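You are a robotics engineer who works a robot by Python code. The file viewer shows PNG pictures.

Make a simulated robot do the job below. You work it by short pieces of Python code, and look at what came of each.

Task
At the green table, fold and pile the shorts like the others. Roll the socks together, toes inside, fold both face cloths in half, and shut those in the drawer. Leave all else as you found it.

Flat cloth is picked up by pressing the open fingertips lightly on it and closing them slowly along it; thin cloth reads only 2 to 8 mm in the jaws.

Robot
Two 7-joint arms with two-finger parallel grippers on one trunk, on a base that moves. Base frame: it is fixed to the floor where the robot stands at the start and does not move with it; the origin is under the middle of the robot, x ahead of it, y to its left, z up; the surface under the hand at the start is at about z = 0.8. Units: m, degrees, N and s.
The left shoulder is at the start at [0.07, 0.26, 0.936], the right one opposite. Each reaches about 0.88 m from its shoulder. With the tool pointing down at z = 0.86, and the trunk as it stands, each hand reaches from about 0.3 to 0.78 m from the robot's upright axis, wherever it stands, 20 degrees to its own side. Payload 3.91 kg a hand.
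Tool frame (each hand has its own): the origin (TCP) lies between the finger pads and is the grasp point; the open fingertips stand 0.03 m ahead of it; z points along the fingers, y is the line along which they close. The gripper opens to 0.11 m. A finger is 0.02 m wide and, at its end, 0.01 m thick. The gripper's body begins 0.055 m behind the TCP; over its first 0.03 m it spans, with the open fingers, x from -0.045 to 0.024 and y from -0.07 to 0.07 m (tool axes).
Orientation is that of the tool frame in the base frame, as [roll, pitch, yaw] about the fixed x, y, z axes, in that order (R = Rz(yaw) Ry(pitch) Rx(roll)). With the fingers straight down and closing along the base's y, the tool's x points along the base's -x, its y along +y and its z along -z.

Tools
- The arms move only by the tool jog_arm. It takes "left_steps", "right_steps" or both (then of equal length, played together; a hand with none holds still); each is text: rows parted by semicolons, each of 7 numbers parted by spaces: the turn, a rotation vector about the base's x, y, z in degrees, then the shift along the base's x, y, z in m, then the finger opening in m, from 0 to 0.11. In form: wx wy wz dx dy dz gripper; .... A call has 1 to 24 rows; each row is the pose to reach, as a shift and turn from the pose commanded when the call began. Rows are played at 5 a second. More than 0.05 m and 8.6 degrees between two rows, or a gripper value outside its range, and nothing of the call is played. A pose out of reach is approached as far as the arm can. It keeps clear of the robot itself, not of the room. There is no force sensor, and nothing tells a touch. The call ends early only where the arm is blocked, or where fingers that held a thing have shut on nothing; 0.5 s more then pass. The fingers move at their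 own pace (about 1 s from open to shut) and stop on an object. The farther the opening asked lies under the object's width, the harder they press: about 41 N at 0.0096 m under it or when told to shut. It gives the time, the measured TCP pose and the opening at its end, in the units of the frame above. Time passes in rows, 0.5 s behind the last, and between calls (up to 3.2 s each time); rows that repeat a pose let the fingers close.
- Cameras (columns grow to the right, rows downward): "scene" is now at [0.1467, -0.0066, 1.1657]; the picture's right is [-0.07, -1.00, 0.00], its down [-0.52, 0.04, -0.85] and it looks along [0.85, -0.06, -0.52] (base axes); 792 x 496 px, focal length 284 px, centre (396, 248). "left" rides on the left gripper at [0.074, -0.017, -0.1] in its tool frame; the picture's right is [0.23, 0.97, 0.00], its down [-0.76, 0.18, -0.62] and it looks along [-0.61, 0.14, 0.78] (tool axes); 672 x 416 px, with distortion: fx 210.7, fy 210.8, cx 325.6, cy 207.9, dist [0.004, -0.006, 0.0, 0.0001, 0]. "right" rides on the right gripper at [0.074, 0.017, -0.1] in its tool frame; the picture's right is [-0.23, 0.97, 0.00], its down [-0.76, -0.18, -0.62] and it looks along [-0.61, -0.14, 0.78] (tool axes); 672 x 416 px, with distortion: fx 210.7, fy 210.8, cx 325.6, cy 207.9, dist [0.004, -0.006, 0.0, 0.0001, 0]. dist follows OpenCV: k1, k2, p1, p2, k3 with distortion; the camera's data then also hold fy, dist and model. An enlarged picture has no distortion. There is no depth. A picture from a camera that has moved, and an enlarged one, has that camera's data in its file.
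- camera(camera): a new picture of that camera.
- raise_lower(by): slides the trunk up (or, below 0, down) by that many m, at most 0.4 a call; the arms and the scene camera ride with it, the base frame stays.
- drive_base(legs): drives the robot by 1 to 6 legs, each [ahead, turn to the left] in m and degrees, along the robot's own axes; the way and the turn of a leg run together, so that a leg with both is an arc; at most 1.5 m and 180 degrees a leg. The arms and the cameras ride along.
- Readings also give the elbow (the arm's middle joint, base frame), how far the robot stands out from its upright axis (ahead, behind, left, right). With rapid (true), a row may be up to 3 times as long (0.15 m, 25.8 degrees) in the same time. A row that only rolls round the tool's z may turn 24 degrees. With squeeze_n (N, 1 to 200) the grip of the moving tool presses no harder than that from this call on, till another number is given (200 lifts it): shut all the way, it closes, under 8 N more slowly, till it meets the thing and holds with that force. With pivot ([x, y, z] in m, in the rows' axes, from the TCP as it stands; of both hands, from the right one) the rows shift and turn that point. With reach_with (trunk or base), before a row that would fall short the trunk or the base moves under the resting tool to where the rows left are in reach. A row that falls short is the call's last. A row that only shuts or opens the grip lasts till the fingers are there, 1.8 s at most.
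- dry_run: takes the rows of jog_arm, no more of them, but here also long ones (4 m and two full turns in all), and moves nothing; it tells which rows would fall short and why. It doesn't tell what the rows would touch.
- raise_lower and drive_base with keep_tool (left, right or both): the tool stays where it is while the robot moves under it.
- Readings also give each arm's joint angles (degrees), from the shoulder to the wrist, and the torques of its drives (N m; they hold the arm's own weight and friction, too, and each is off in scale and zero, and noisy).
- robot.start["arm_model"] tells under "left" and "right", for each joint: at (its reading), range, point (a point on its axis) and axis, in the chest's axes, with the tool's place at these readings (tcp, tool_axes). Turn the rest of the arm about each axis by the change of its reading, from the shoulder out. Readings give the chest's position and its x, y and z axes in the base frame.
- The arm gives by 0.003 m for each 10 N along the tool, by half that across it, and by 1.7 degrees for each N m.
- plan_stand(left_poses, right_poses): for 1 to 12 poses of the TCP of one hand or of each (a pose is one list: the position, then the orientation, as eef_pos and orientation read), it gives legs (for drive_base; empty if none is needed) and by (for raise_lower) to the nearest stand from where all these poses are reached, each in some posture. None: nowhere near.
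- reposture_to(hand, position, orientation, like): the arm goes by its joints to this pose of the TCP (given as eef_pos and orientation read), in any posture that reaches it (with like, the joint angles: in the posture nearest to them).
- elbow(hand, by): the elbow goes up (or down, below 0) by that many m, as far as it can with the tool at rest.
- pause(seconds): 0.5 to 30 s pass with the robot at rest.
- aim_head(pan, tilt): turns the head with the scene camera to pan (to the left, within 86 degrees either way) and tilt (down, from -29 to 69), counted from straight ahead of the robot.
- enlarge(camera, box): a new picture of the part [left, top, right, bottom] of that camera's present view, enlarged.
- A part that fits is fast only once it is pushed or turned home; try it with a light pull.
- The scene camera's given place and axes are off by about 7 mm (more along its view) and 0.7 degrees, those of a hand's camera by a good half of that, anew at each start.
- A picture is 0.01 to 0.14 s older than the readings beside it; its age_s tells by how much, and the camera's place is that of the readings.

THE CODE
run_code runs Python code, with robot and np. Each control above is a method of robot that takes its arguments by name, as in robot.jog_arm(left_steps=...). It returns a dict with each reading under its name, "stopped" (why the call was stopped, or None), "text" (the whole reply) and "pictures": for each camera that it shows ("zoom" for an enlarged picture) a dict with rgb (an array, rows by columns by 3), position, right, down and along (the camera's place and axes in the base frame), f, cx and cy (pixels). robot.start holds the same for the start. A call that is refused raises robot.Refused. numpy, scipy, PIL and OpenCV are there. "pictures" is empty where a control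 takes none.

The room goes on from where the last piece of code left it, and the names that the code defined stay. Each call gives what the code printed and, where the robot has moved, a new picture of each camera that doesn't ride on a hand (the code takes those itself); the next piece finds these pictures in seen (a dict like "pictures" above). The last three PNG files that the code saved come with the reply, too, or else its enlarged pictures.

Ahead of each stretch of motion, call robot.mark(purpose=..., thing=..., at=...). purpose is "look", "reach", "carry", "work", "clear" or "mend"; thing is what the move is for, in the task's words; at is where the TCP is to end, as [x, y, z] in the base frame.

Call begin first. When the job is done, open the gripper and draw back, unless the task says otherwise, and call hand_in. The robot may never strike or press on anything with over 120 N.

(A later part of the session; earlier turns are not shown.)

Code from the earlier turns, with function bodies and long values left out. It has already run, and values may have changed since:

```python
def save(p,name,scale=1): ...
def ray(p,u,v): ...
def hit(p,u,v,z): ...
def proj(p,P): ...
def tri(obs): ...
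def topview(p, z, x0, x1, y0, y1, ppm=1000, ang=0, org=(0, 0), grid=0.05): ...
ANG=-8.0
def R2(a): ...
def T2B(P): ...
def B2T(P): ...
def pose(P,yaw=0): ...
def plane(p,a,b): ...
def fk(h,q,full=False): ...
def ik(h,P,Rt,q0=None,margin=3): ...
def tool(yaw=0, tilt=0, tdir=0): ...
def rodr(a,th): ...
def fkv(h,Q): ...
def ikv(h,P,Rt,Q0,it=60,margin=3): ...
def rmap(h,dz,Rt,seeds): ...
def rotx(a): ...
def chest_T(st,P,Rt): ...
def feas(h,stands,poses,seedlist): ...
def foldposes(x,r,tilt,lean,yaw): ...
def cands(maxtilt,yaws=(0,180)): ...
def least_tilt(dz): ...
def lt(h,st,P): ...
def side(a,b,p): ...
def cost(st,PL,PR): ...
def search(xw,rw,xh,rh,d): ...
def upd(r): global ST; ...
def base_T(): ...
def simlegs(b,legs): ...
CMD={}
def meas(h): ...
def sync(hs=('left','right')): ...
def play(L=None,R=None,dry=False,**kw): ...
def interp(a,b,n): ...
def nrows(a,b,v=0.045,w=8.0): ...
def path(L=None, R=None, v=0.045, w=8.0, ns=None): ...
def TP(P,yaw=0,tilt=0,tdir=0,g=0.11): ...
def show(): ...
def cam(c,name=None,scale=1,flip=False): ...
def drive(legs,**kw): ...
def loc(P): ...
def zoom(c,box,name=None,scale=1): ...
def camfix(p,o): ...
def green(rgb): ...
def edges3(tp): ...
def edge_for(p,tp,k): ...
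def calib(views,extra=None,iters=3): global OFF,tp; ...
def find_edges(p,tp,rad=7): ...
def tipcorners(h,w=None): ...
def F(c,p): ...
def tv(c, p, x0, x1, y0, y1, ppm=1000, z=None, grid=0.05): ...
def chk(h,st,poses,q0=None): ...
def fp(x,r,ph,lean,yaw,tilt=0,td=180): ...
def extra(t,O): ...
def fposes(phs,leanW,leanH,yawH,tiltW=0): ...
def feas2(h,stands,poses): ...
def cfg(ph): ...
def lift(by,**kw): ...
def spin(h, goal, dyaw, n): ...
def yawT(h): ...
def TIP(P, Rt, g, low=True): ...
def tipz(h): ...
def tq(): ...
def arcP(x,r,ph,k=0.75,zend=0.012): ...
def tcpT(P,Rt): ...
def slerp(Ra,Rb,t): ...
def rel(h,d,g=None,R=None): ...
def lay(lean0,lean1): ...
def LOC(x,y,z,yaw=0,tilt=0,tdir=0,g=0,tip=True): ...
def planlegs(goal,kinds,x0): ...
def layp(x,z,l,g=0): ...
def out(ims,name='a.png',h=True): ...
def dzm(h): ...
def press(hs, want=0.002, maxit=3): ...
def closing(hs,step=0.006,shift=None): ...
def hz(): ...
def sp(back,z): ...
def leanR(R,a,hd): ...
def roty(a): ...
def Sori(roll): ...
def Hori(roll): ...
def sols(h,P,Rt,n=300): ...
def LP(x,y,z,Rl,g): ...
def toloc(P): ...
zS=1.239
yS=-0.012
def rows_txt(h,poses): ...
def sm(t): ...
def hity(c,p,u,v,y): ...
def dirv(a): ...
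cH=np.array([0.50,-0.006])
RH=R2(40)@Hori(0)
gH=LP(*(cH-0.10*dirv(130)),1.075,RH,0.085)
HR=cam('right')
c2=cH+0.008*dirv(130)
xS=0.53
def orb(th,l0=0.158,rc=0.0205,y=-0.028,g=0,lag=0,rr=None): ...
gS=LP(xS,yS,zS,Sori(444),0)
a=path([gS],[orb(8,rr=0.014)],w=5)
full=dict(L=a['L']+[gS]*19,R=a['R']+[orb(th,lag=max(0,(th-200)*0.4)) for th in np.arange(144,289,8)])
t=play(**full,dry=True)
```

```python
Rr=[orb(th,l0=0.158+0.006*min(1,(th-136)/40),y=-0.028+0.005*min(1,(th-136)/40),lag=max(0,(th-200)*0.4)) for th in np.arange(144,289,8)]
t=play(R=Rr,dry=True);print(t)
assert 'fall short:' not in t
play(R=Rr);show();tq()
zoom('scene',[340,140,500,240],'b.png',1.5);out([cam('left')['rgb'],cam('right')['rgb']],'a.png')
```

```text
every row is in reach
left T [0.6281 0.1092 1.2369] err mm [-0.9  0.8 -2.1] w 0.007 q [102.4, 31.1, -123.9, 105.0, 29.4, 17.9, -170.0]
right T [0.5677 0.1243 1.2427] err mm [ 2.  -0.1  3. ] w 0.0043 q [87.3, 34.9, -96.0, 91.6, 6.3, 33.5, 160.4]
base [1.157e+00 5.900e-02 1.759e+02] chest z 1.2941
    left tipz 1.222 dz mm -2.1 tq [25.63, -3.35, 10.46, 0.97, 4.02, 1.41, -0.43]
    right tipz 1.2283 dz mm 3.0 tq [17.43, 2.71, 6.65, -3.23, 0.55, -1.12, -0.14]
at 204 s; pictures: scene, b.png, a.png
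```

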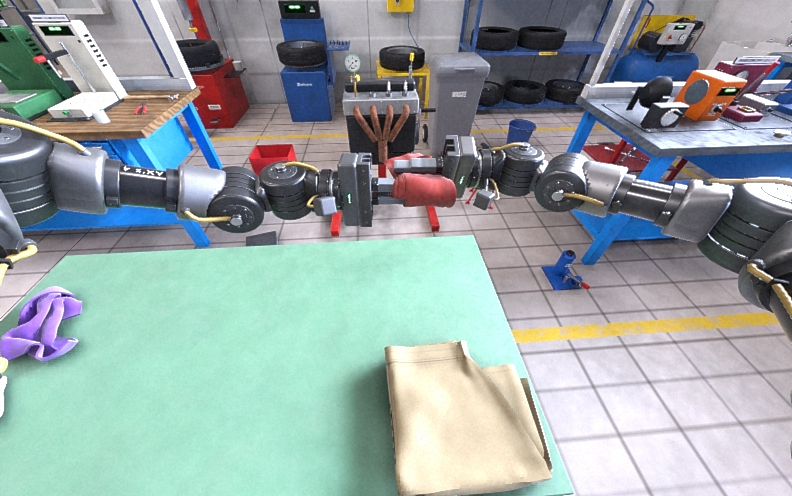

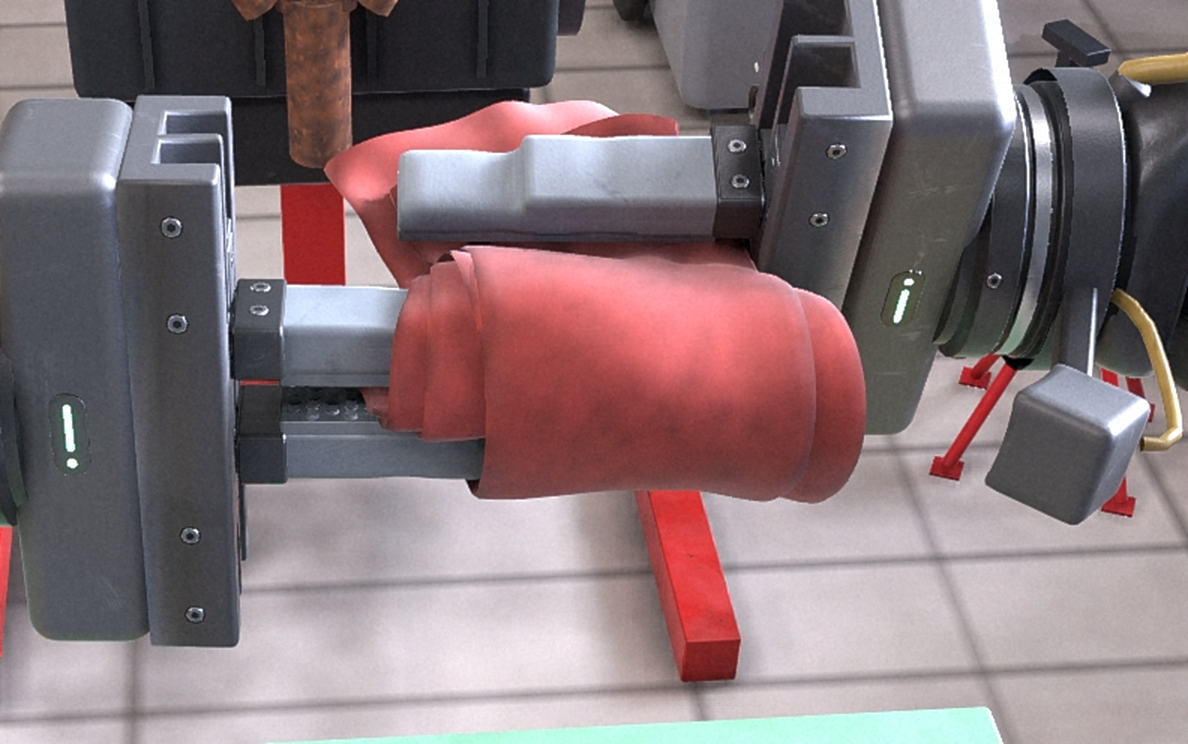

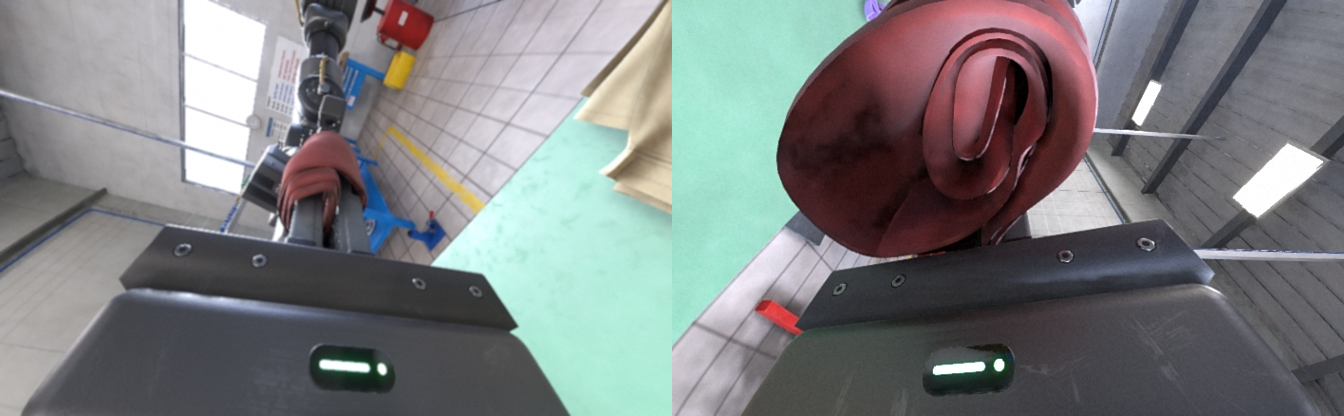

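```python
def lrel(h,d,g=None,dR=None):
    P,R0,g0=CMD[h];Rb=R2(ANG+base_T()[2]);return [P+Rb@np.array(d,float),R0 if dR is None else Rb@dR@Rb.T@R0,g0 if g is None else g]
robot.mark(purpose='clear',thing='socks: right hand off the cuffs',at=list(LP(0.61,-0.15,1.25,tool(90),0)[0]))
a=path(R=[lrel('right',[-0.002,0,0.008],0),lrel('right',[0,0,0.008],0.03),lrel('right',[0.02,-0.03,0.008],0.035),lrel('right',[0.03,-0.12,0.02],0.05)],v=[0.02,0.02,0.02,0.035],ns=[1,3,2,3])
n=len(a['R']);a['L']=[LP(xS,yS,zS,Sori(444),g) for g in ([0]*4+[0.013,0.016,0.019]+[0.019]*n)[:n]]
t=play(**a,dry=True);print(t)
assert 'fall short:' not in t
play(**a);show()
zoom('scene',[340,150,500,250],'b.png',1.5);out([cam('left')['rgb'],cam('right')['rgb']],'a.png')
```

```text
every row is in reach
left T [0.6307 0.1095 1.2409] err mm [1.7 0.8 1.9] w 0.018 q [102.5, 31.2, -123.7, 105.2, 29.8, 18.3, -170.4]
right T [0.5444 0.2469 1.2604] err mm [0.2 0.9 0.7] w 0.0503 q [86.1, 44.0, -89.3, 82.8, -0.5, 51.2, 159.2]
base [1.157e+00 5.900e-02 1.759e+02] chest z 1.2941
at 208 s; pictures: scene, b.png, a.png
```

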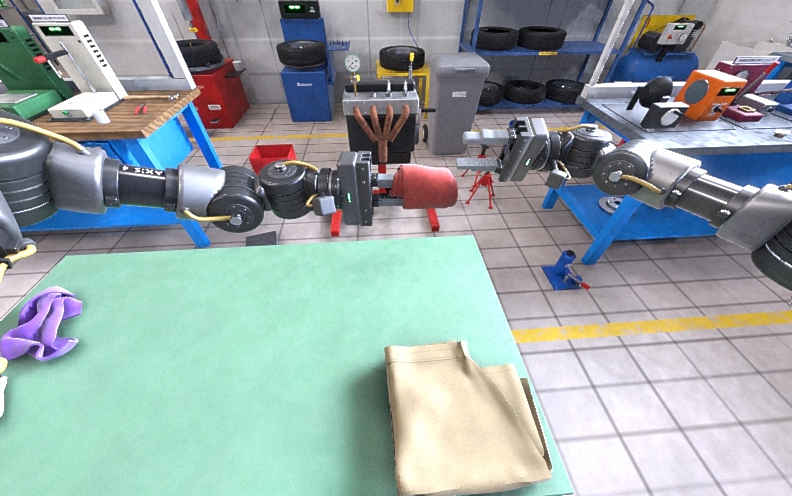

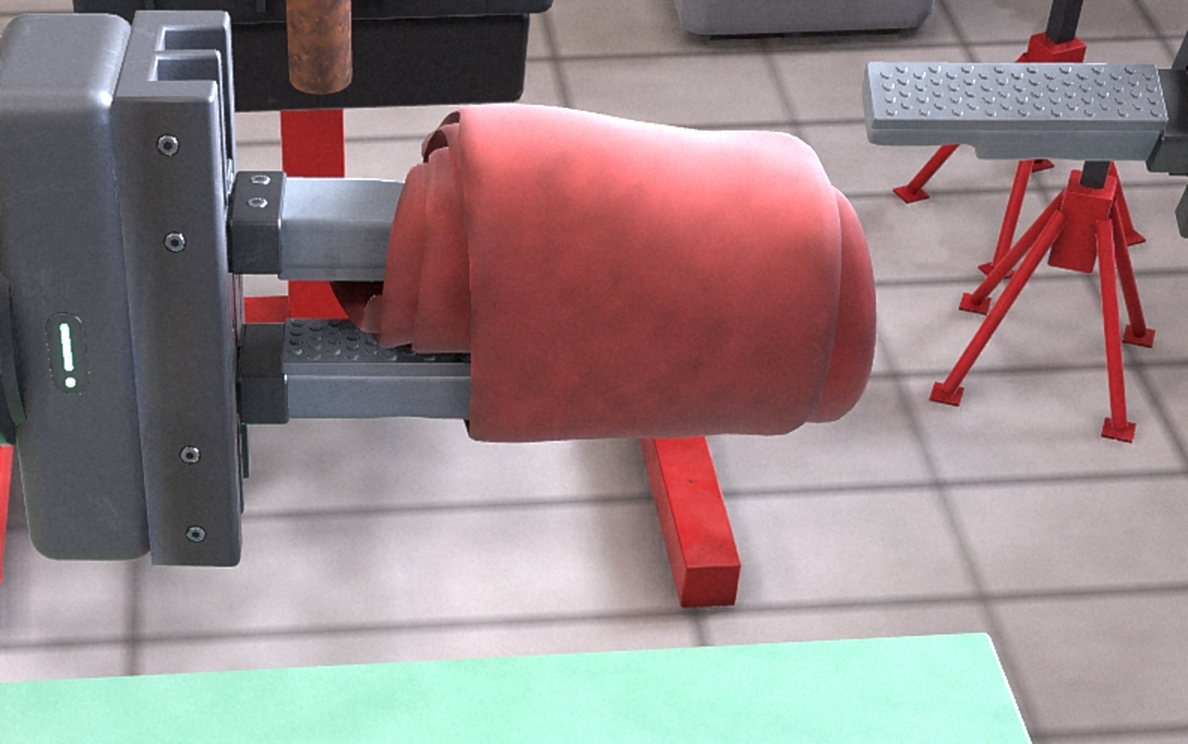

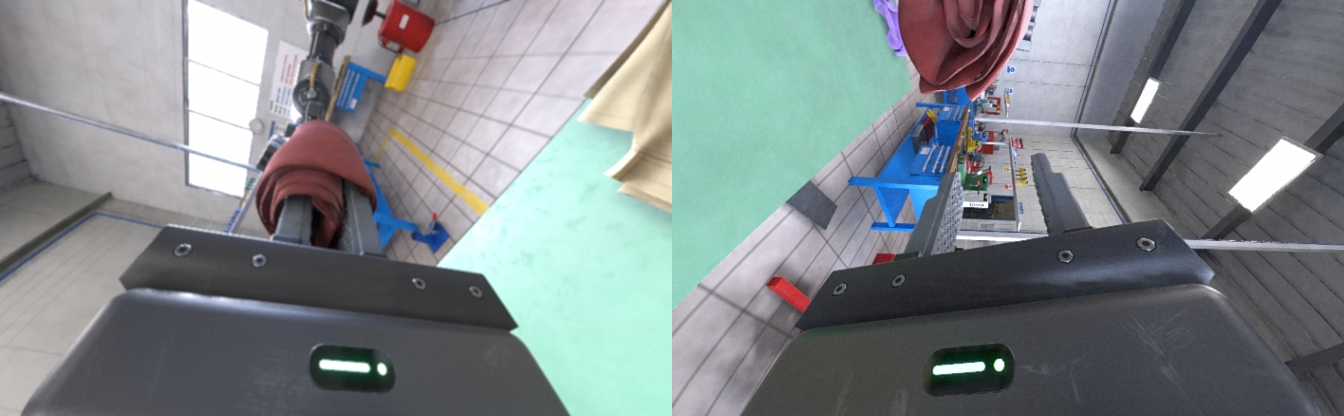

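```python
out([zoom('left',[230,100,420,260])['rgb'],zoom('right',[190,0,390,125])['rgb']],'a.png')
HR=cam('right')
for uv in ((228,15),(245,80),(288,98),(335,65),(360,10),(325,20)): print(uv,hity('right',HR,*uv,-0.075))
```

```text
(228, 15) [ 0.544 -0.075  1.199]
(245, 80) [ 0.577 -0.075  1.204]
(288, 98) [ 0.586 -0.075  1.233]
(335, 65) [ 0.564 -0.075  1.265]
(360, 10) [ 0.536 -0.075  1.277]
(325, 20) [ 0.542 -0.075  1.257]
at 208 s; pictures: a.png
```

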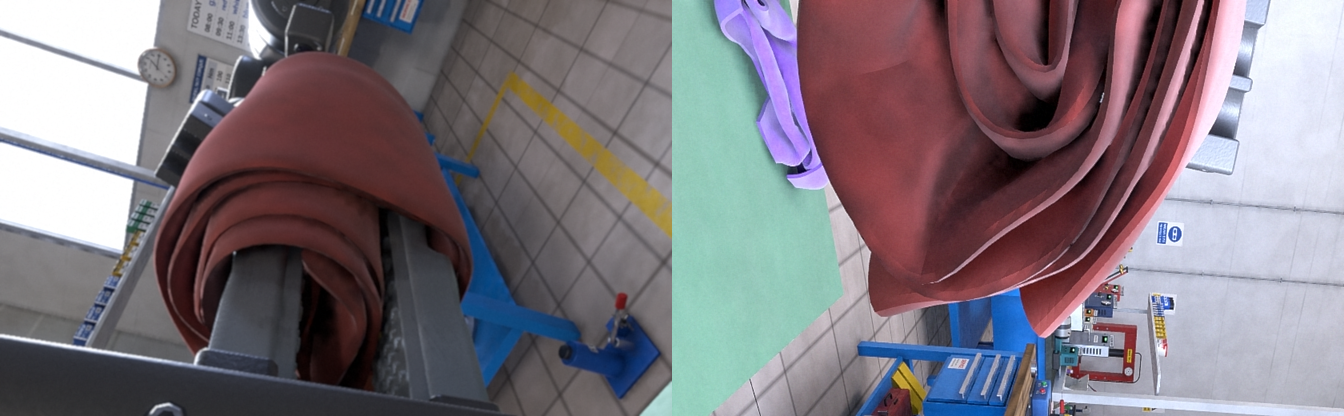

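```python
gH=LP(0.546,-0.057,1.33,tool(90),0.105);m=interp(CMD['right'],gH,2)[0];m[0]=LP(0.575,-0.14,1.325,tool(90),0)[0]
a=path(R=[m,gH,LP(0.546,-0.057,1.243,tool(90),0.105)],v=[0.045,0.045,0.025])
a['R']+=[LP(0.535+0.011*(g-0.032)/0.073,-0.057,1.243,tool(90),g) for g in (0.09,0.075,0.062,0.05,0.04,0.032,0.032)]
t=play(**a,dry=True);print(t)
assert 'fall short:' not in t
robot.mark(purpose='reach',thing='sock roll',at=list(a['R'][-1][0]))
play(**a);show()
zoom('scene',[340,140,500,240],'b.png',1.5);out([zoom('left',[200,80,450,260])['rgb'],cam('right')['rgb']],'a.png')
```

```text
every row is in reach
left T [0.6279 0.1084 1.2408] err mm [-1.2  0.1  1.8] w 0.0182 q [102.4, 31.3, -123.7, 105.0, 29.8, 17.9, -170.4]
right T [0.6288 0.1545 1.2434] err mm [1.6 0.5 0.4] w 0.0337 q [136.7, -0.1, -128.6, 88.2, -52.5, 47.8, 88.0]
base [1.157e+00 5.900e-02 1.759e+02] chest z 1.295
at 213 s; pictures: scene, b.png, a.png
```

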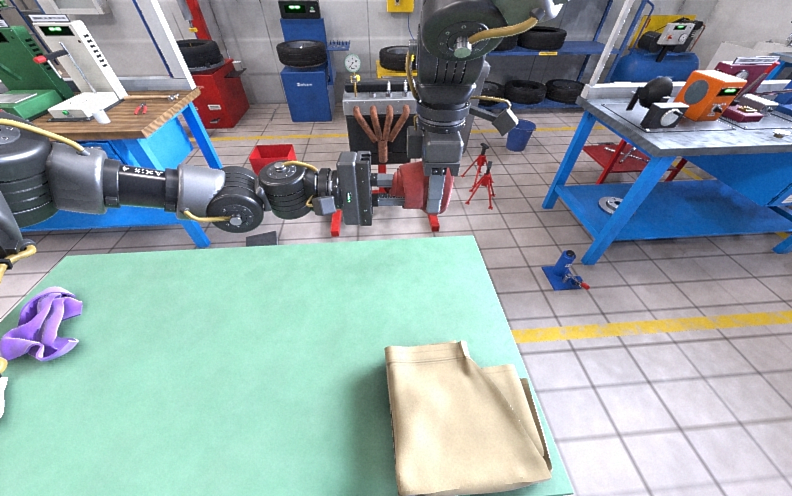

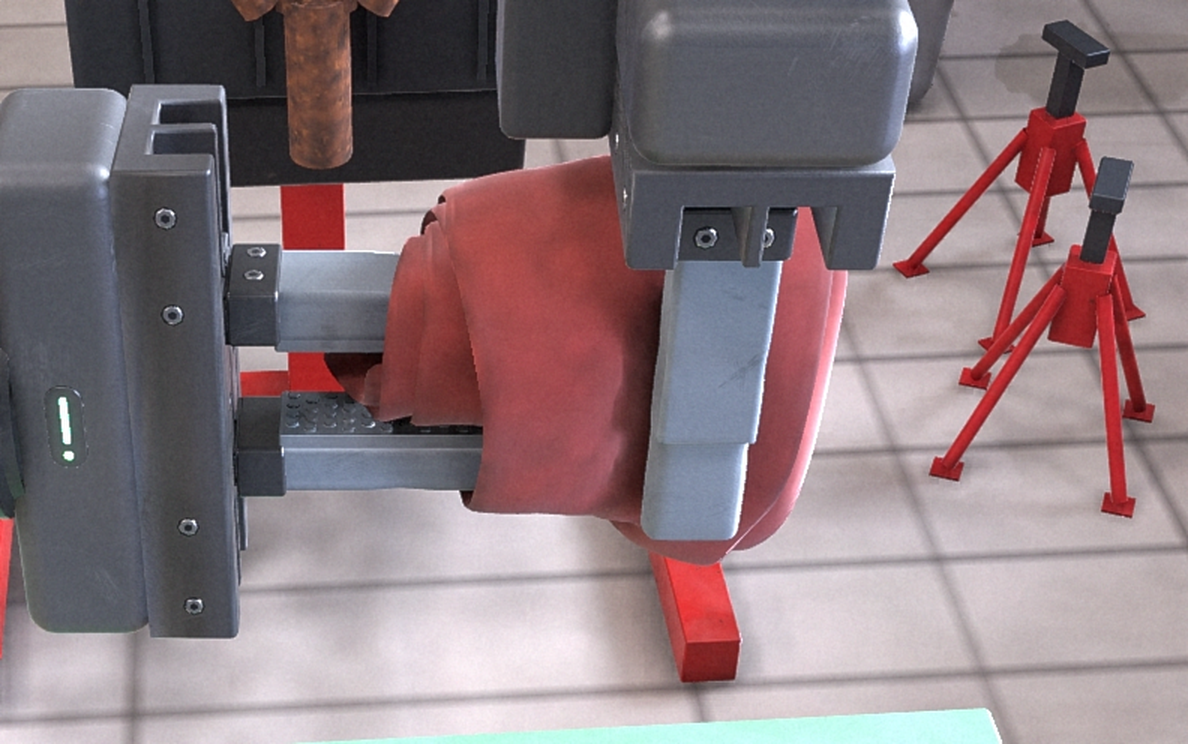

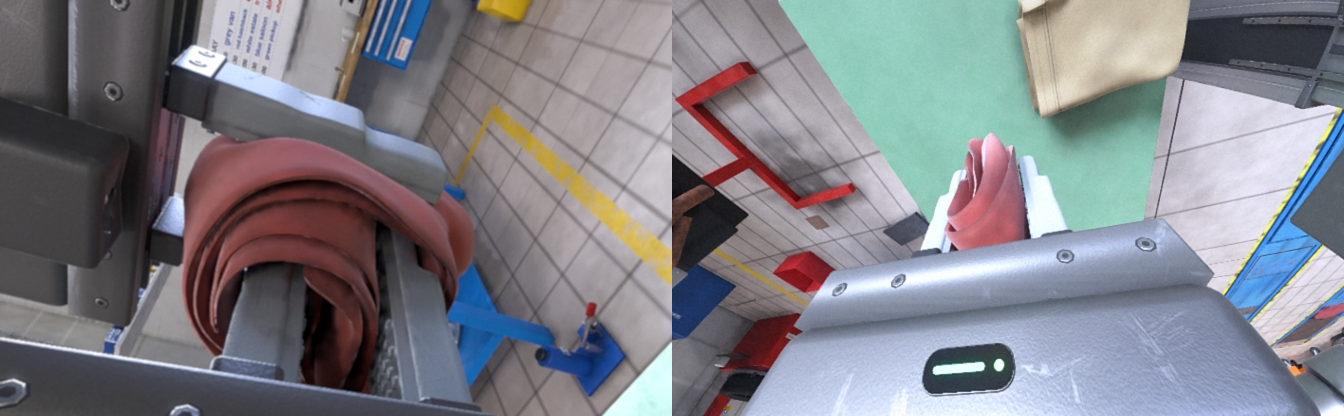

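```python
robot.mark(purpose='clear',thing='sock roll: left fingers out of the core',at=list(LP(xS,0.07,zS,Sori(444),0)[0]))
gH=LP(0.532,-0.057,1.243,tool(90),0.032)
ys_=[-0.012,-0.012,-0.008,-0.003,0.003,0.01,0.018,0.027,0.037,0.047,0.058,0.07,0.08]
play([LP(xS,y,zS,Sori(444),0.0145) for y in ys_],[gH]*len(ys_));show()
zoom('scene',[340,140,500,240],'b.png',1.5);out([zoom('left',[200,0,450,200])['rgb'],cam('right')['rgb']],'a.png')
```

```text
left T [0.6247 0.0172 1.2406] err mm [2.2 0.1 1.6] w 0.0143 q [105.0, 42.8, -127.8, 107.1, 30.6, 28.6, -170.9]
right T [0.6304 0.1536 1.2434] err mm [0.  0.  0.4] w 0.0321 q [136.8, 0.0, -128.3, 88.4, -52.7, 47.7, 88.3]
base [1.157e+00 5.900e-02 1.759e+02] chest z 1.2938
at 217 s; pictures: scene, b.png, a.png
```

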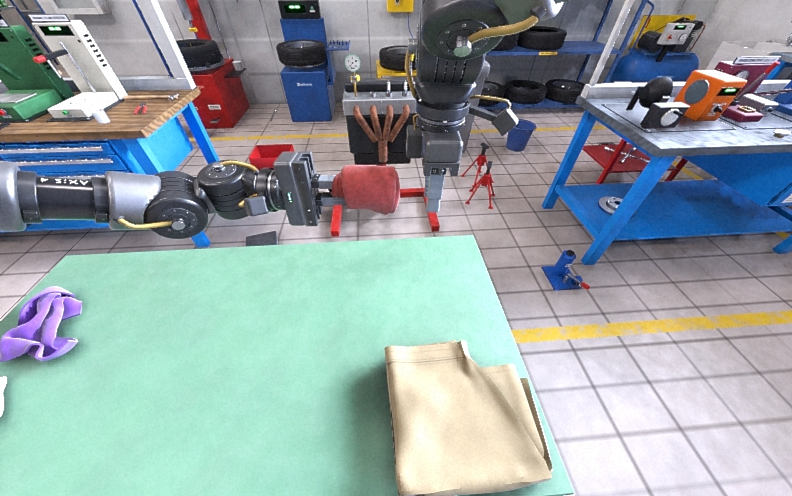

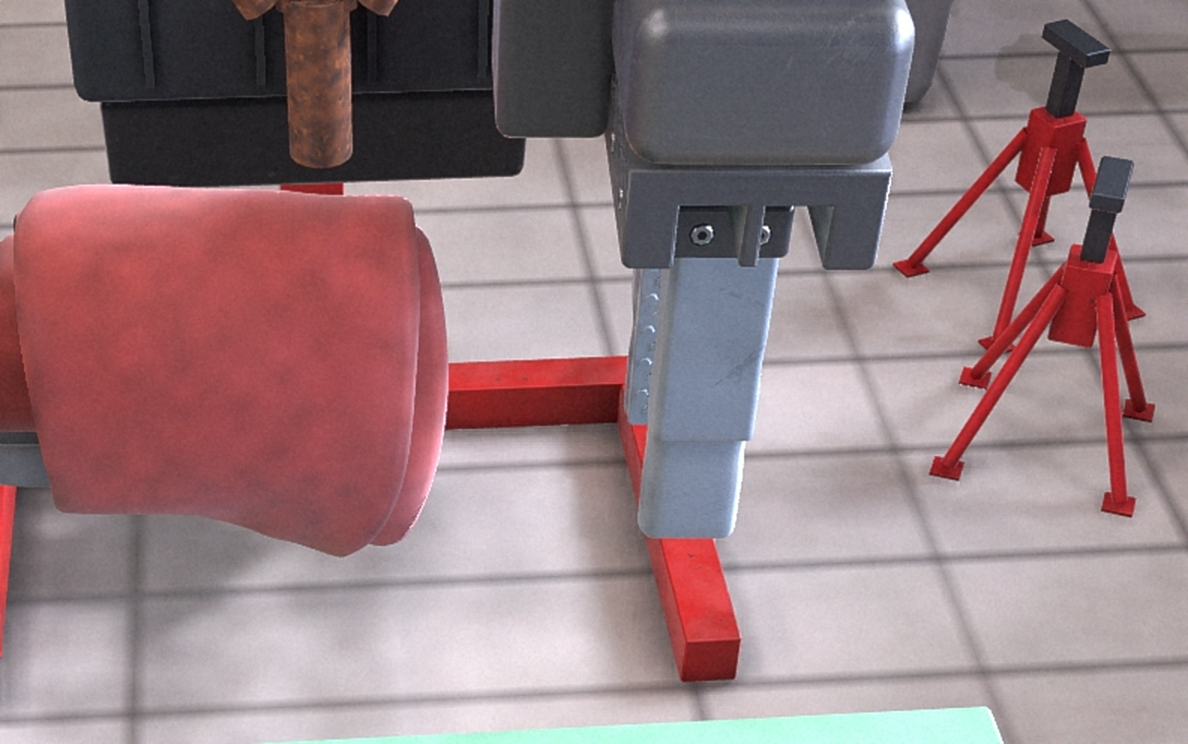

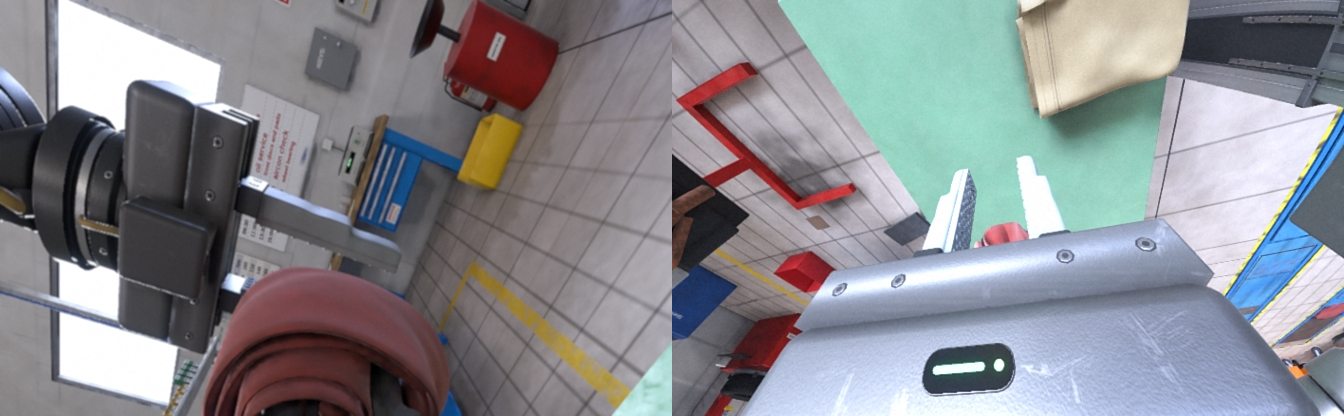

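```python
yH=0.031
robot.mark(purpose='mend',thing='sock roll: firmer grip',at=list(LP(0.533,yH,1.243,tool(90),0)[0]))
a=path(R=[LP(0.546,-0.04,1.245,tool(90),0.107),LP(0.546,yH,1.245,tool(90),0.107)],v=0.02,ns=[5,0])
a['R']+=[LP(0.532+0.014*(g-0.03)/0.077,yH,1.243,tool(90),g) for g in (0.09,0.075,0.06,0.046,0.034)]+[LP(0.532,yH,1.243,tool(90),0)]*4
play(**a,squeeze_n=12);show()
zoom('scene',[290,140,450,240],'b.png',1.5);out([zoom('left',[200,80,450,260])['rgb'],cam('right')['rgb']],'a.png')
```

```text
left T [0.6231 0.0168 1.2404] err mm [ 0.6 -0.1  1.4] w 0.0143 q [105.0, 42.9, -127.8, 107.0, 30.5, 28.3, -170.9]
right T [0.6249 0.0658 1.2432] err mm [ 0.9 -0.1  0.2] w 0.0286 q [134.2, -11.8, -125.4, 75.5, -55.5, 52.7, 89.5]
base [1.157e+00 5.900e-02 1.759e+02] chest z 1.2938
at 225 s; pictures: scene, b.png, a.png
```

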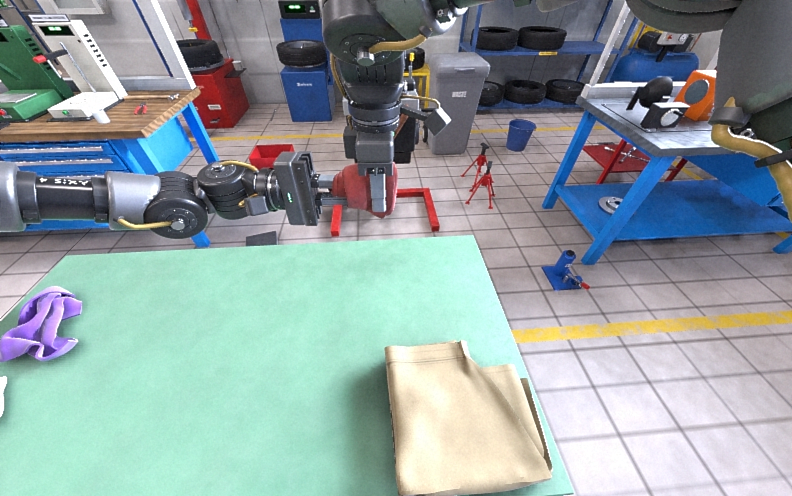

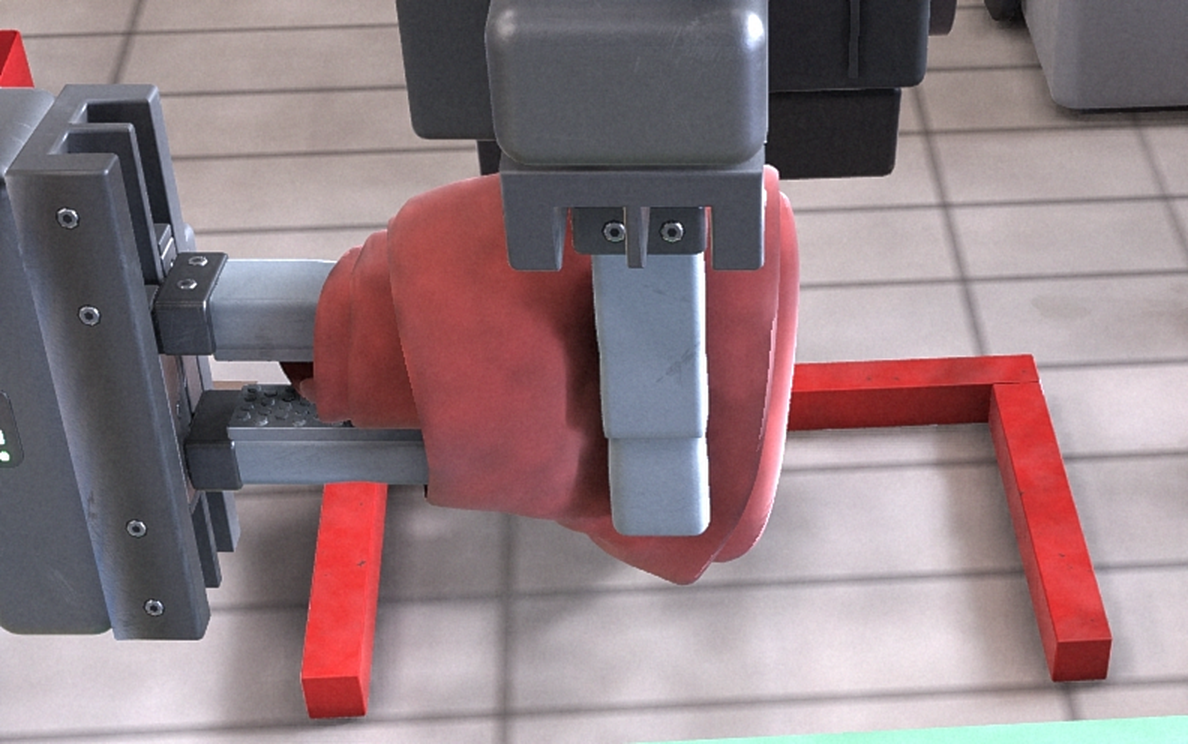

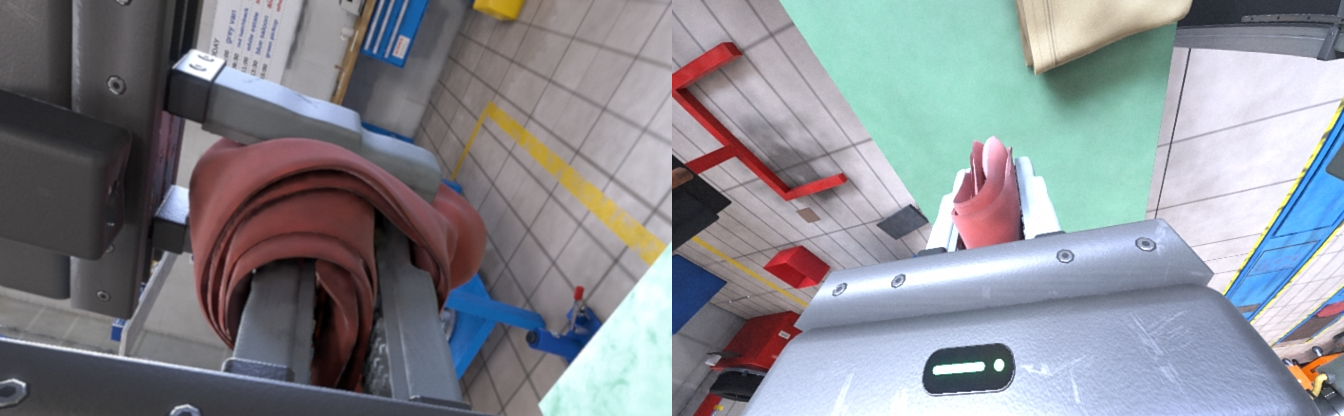

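```python
robot.mark(purpose='clear',thing='sock roll: left fingers out of the core',at=list(LP(xS,0.17,zS,Sori(444),0)[0]))
play(L=[LP(xS,y,zS,Sori(444),0.0145) for y in (0.083,0.086,0.09,0.095,0.10)]);show()
zoom('scene',[290,140,450,240],'b.png',1.2)
```

```text
left T [ 0.6225 -0.0018  1.2405] err mm [1.6 1.2 1.5] w 0.0141 q [105.2, 45.2, -128.0, 106.7, 30.4, 31.2, -170.8]
right T [0.6243 0.0653 1.2432] err mm [ 0.2 -0.5  0.2] w 0.0177 q [134.1, -11.9, -125.5, 75.3, -55.6, 52.7, 89.5]
base [1.157e+00 5.900e-02 1.759e+02] chest z 1.2938
at 227 s; pictures: scene, b.png
```

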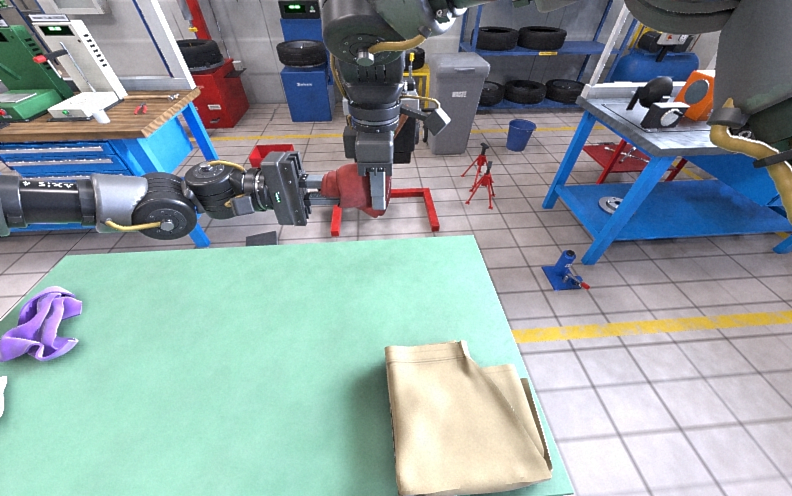

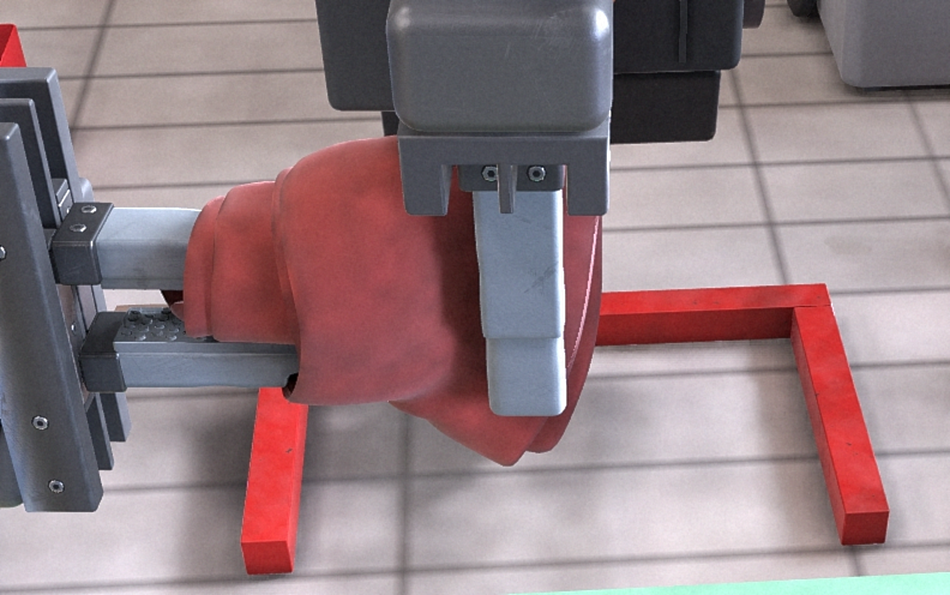

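```python
play(L=[LP(xS,y,zS+dz,Sori(444),g) for y,dz,g in ((0.098,0.001,0.018),(0.094,0.002,0.021),(0.09,0.002,0.021))]);show()
zoom('scene',[280,145,410,226],'b.png',1.4);out([zoom('left',[230,100,420,260])['rgb'],zoom('right',[220,100,420,260])['rgb']],'a.png')
```

```text
left T [0.6227 0.0064 1.2424] err mm [ 0.8 -0.5  1.4] w 0.0202 q [105.1, 44.3, -127.5, 106.8, 30.1, 30.0, -170.7]
right T [0.6233 0.0672 1.2435] err mm [-0.5  1.5  0.5] w 0.0177 q [134.1, -11.8, -125.6, 75.2, -55.6, 52.8, 89.3]
base [1.157e+00 5.900e-02 1.759e+02] chest z 1.2938
at 229 s; pictures: scene, b.png, a.png
```

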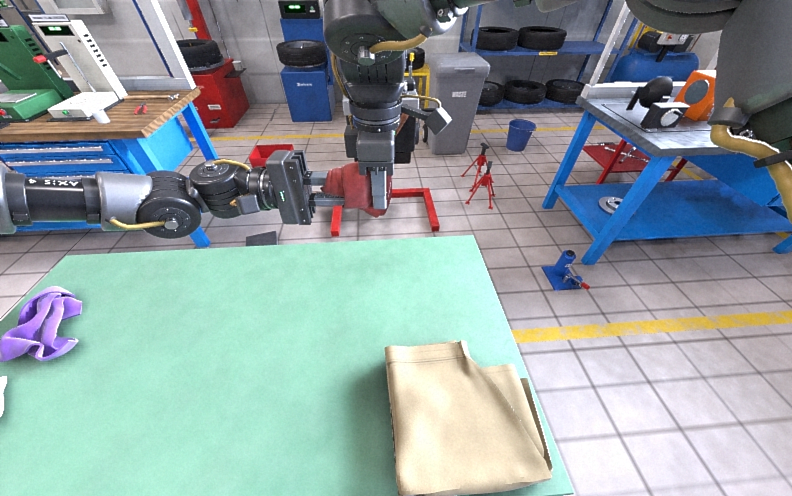

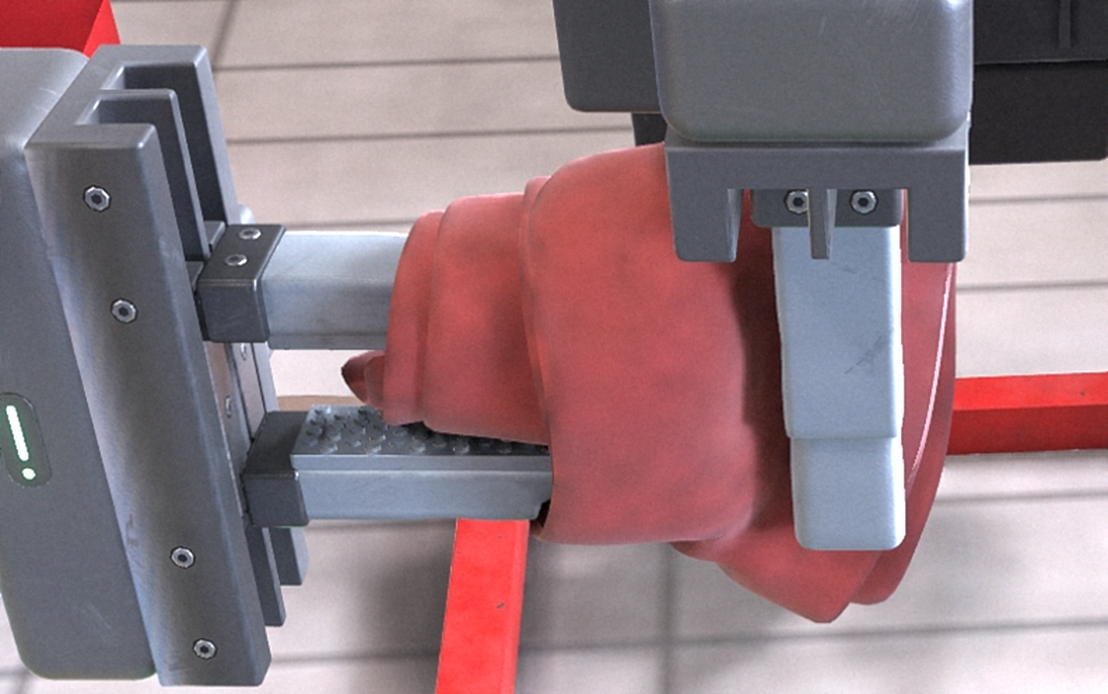

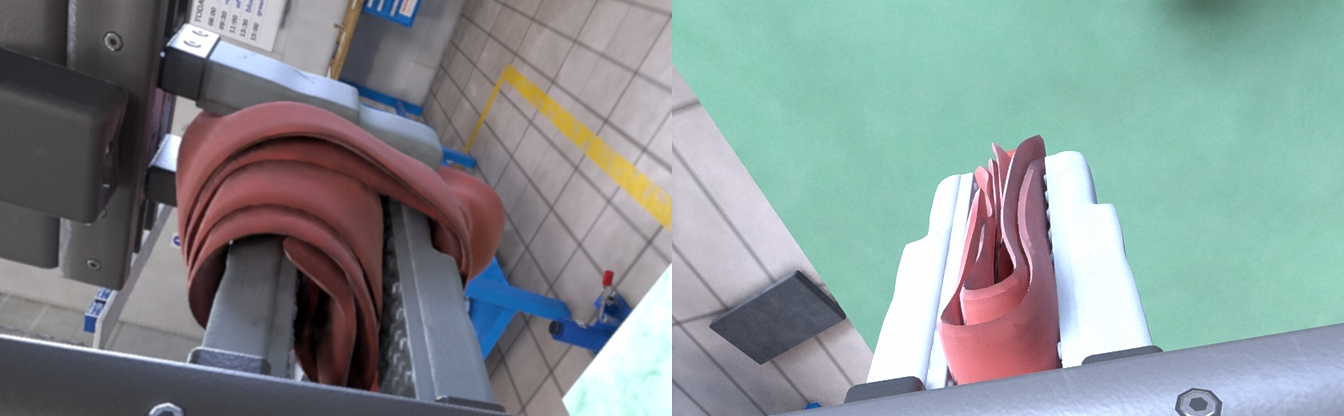

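```python
ys_=np.linspace(0.09,0.125,13)[1:]
play(L=[LP(xS+0.003,y,zS+0.001,Sori(436+w),0.0175) for y,w in zip(ys_,[0,-8,0,8]*3)]);show()
zoom('scene',[270,145,410,232],'b.png',1.3);out([zoom('left',[230,100,420,260])['rgb'],zoom('right',[220,100,420,260])['rgb']],'a.png')
```

```text
left T [ 0.6172 -0.0276  1.2405] err mm [1.  0.2 0.5] w 0.0172 q [105.7, 47.7, -129.3, 105.3, 31.3, 35.1, -170.1]
right T [0.6235 0.0659 1.2434] err mm [-0.5  0.2  0.4] w 0.0167 q [134.0, -11.9, -125.6, 75.0, -55.6, 52.9, 89.3]
base [1.157e+00 5.900e-02 1.759e+02] chest z 1.2943
at 234 s; pictures: scene, b.png, a.png
```

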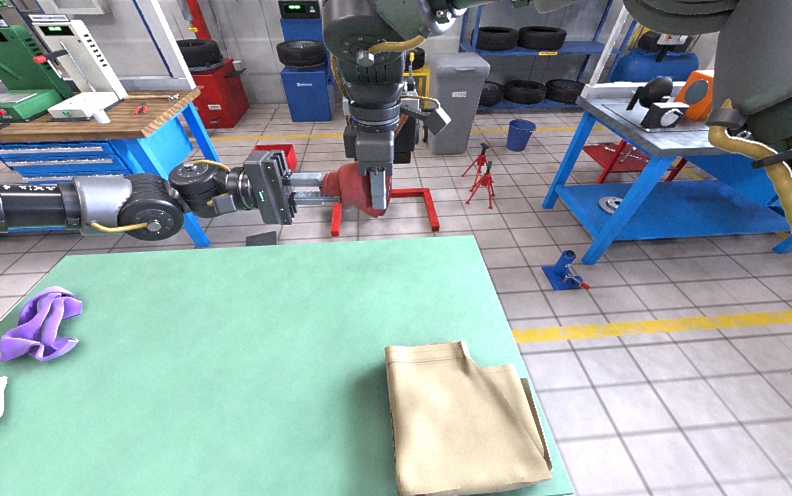

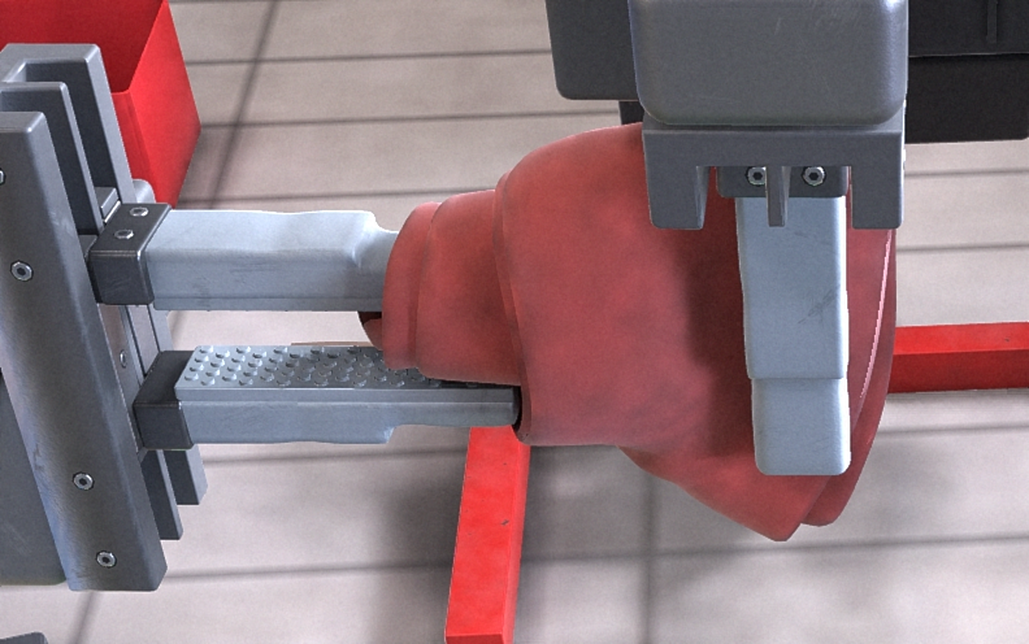

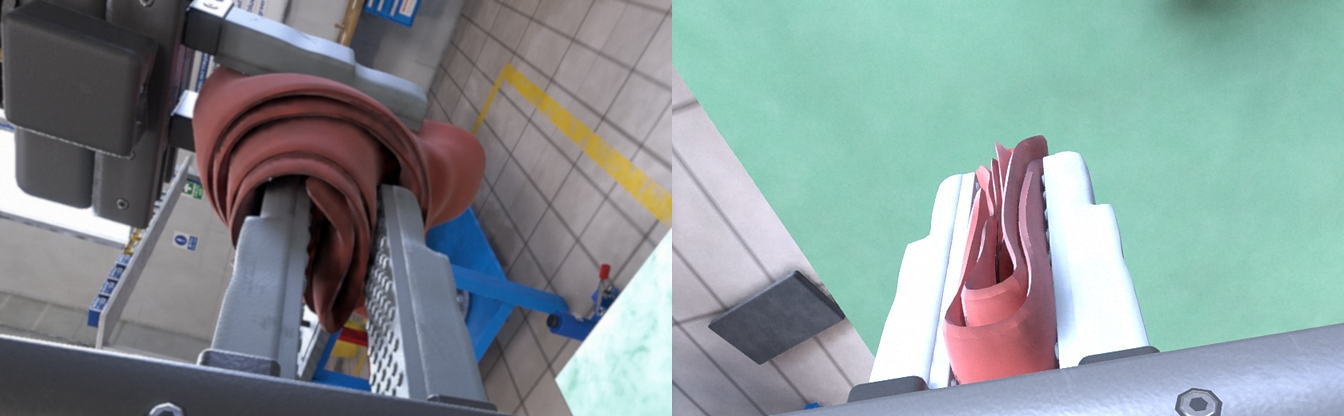

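```python
ys_=np.r_[np.linspace(0.125,0.157,9)[1:],0.17,0.19,0.21]
play(L=[LP(xS+0.003,y,zS+0.001,Sori(436+w),0.0175) for y,w in zip(ys_,[0,-8,0,8]*2+[0,-4,-8])]);show()
zoom('scene',[280,145,420,232],'b.png',1.3);out([zoom('left',[200,20,400,180])['rgb'],cam('left')['rgb']],'a.png')
```

```text
left T [ 0.611  -0.1126  1.2409] err mm [0.8 0.  0.9] w 0.0173 q [105.1, 57.6, -127.2, 101.4, 28.8, 47.7, -153.4]
right T [0.6235 0.0661 1.2433] err mm [-0.5  0.4  0.3] w 0.0167 q [134.0, -11.9, -125.6, 75.0, -55.6, 52.9, 89.3]
base [1.157e+00 5.900e-02 1.759e+02] chest z 1.2943
at 240 s; pictures: scene, b.png, a.png
```

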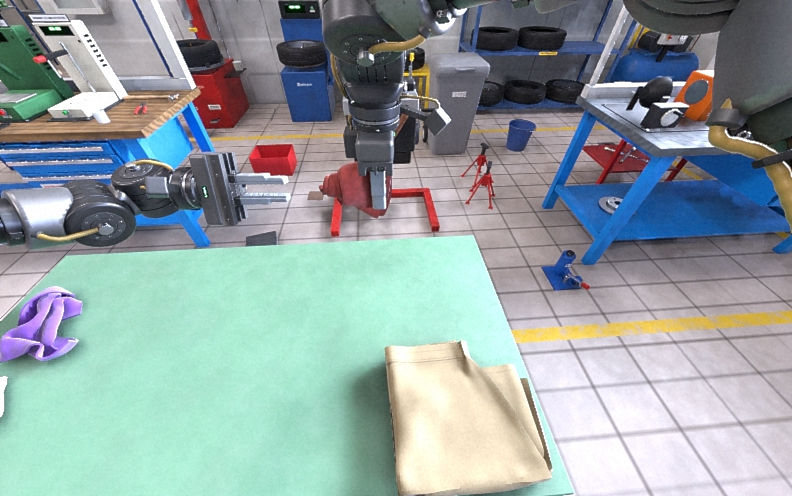

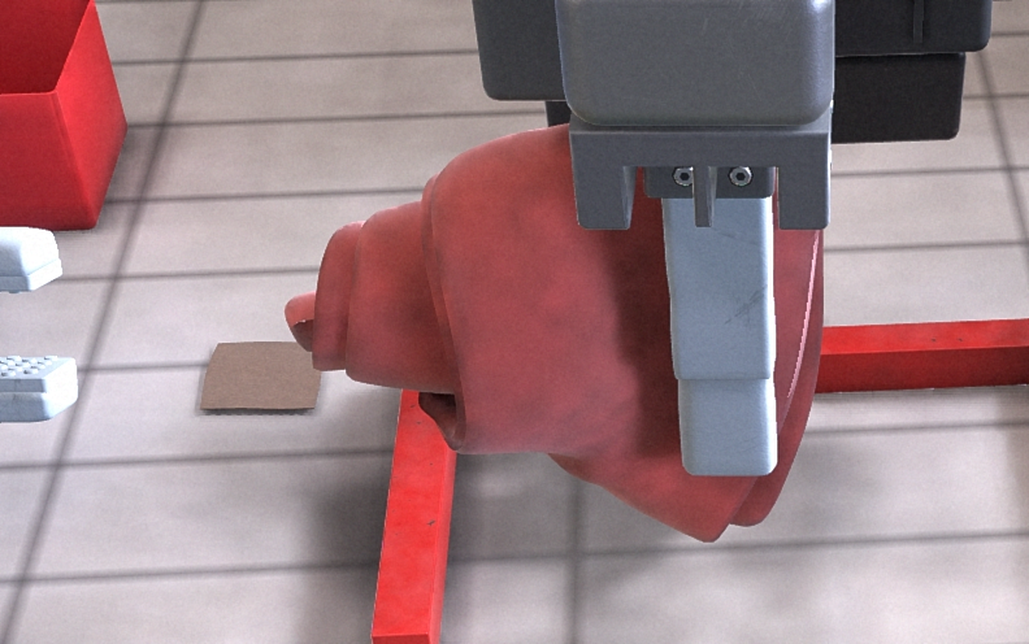

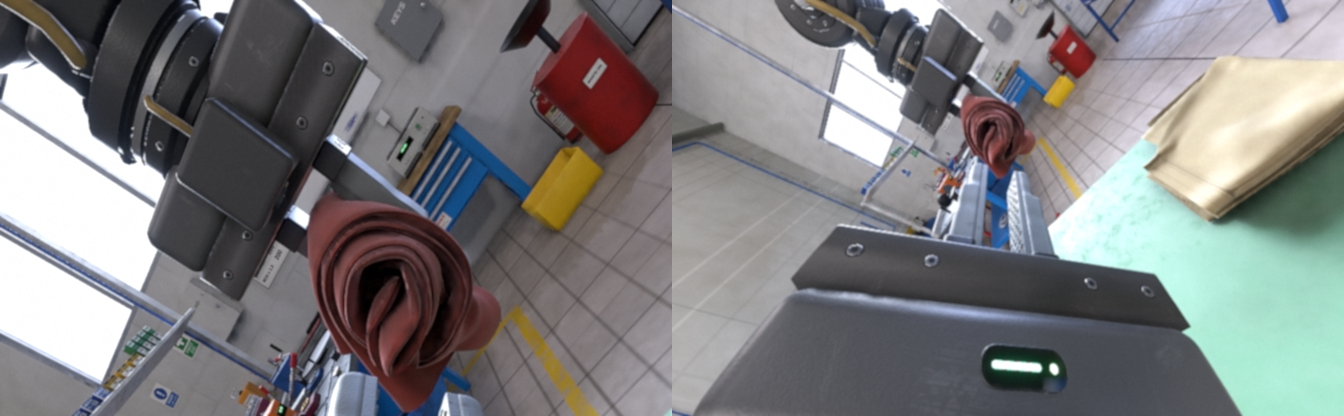

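```python
legs=planlegs([1.23,-0.53,182],[(1,1),(1,1),(1,0),(1,1)],np.array([-0.12,50,0.12,42,0.40,0.12,-86]));print(legs,simlegs(base_T(),legs))
robot.mark(purpose='carry',thing='sock roll, to wait near the drawer',at=list(T2B([0.84,-0.06,0.84])))
drive(legs);show()
upd(robot.aim_head(pan=15,tilt=52))
S8=cam('scene')
```

```text
[[-0.1736, 52.63], [0.1403, 44.74], [0.4543, 0.0], [0.1044, -91.27]] [array([1.3120e+00, 1.2200e-01, 2.2853e+02]), array([ 1.2670e+00, -7.0000e-03,  2.7327e+02]), array([  1.293,  -0.461, 273.27 ]), array([  1.23,  -0.53, 182.  ])]
left T [ 0.7177 -0.7674  1.2411] err mm [0. 0. 0.] w 0.0173 q [106.2, 57.2, -129.3, 101.4, 30.6, 47.6, -152.6]
right T [ 0.7066 -0.5886  1.244 ] err mm [0. 0. 0.] w 0.0141 q [134.8, -12.0, -126.8, 75.6, -53.3, 53.4, 91.1]
base [  1.232  -0.527 183.   ] chest z 1.2938
at 257 s; pictures: scene
```

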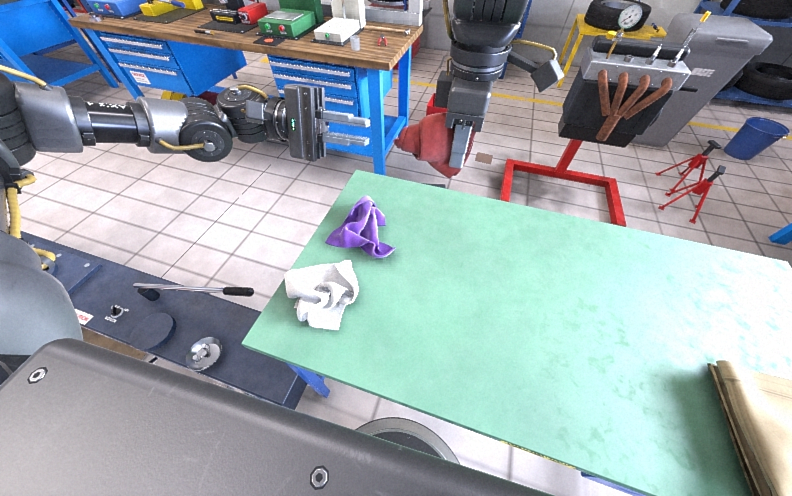

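```python
Zw=zoom('scene',[260,252,390,334],'a.png',1.5);Zv=zoom('scene',[305,188,420,266],'b.png',1.5);Zro=zoom('scene',[380,100,510,185],'c.png')
```

```text
at 257 s; pictures: a.png, b.png, c.png
```

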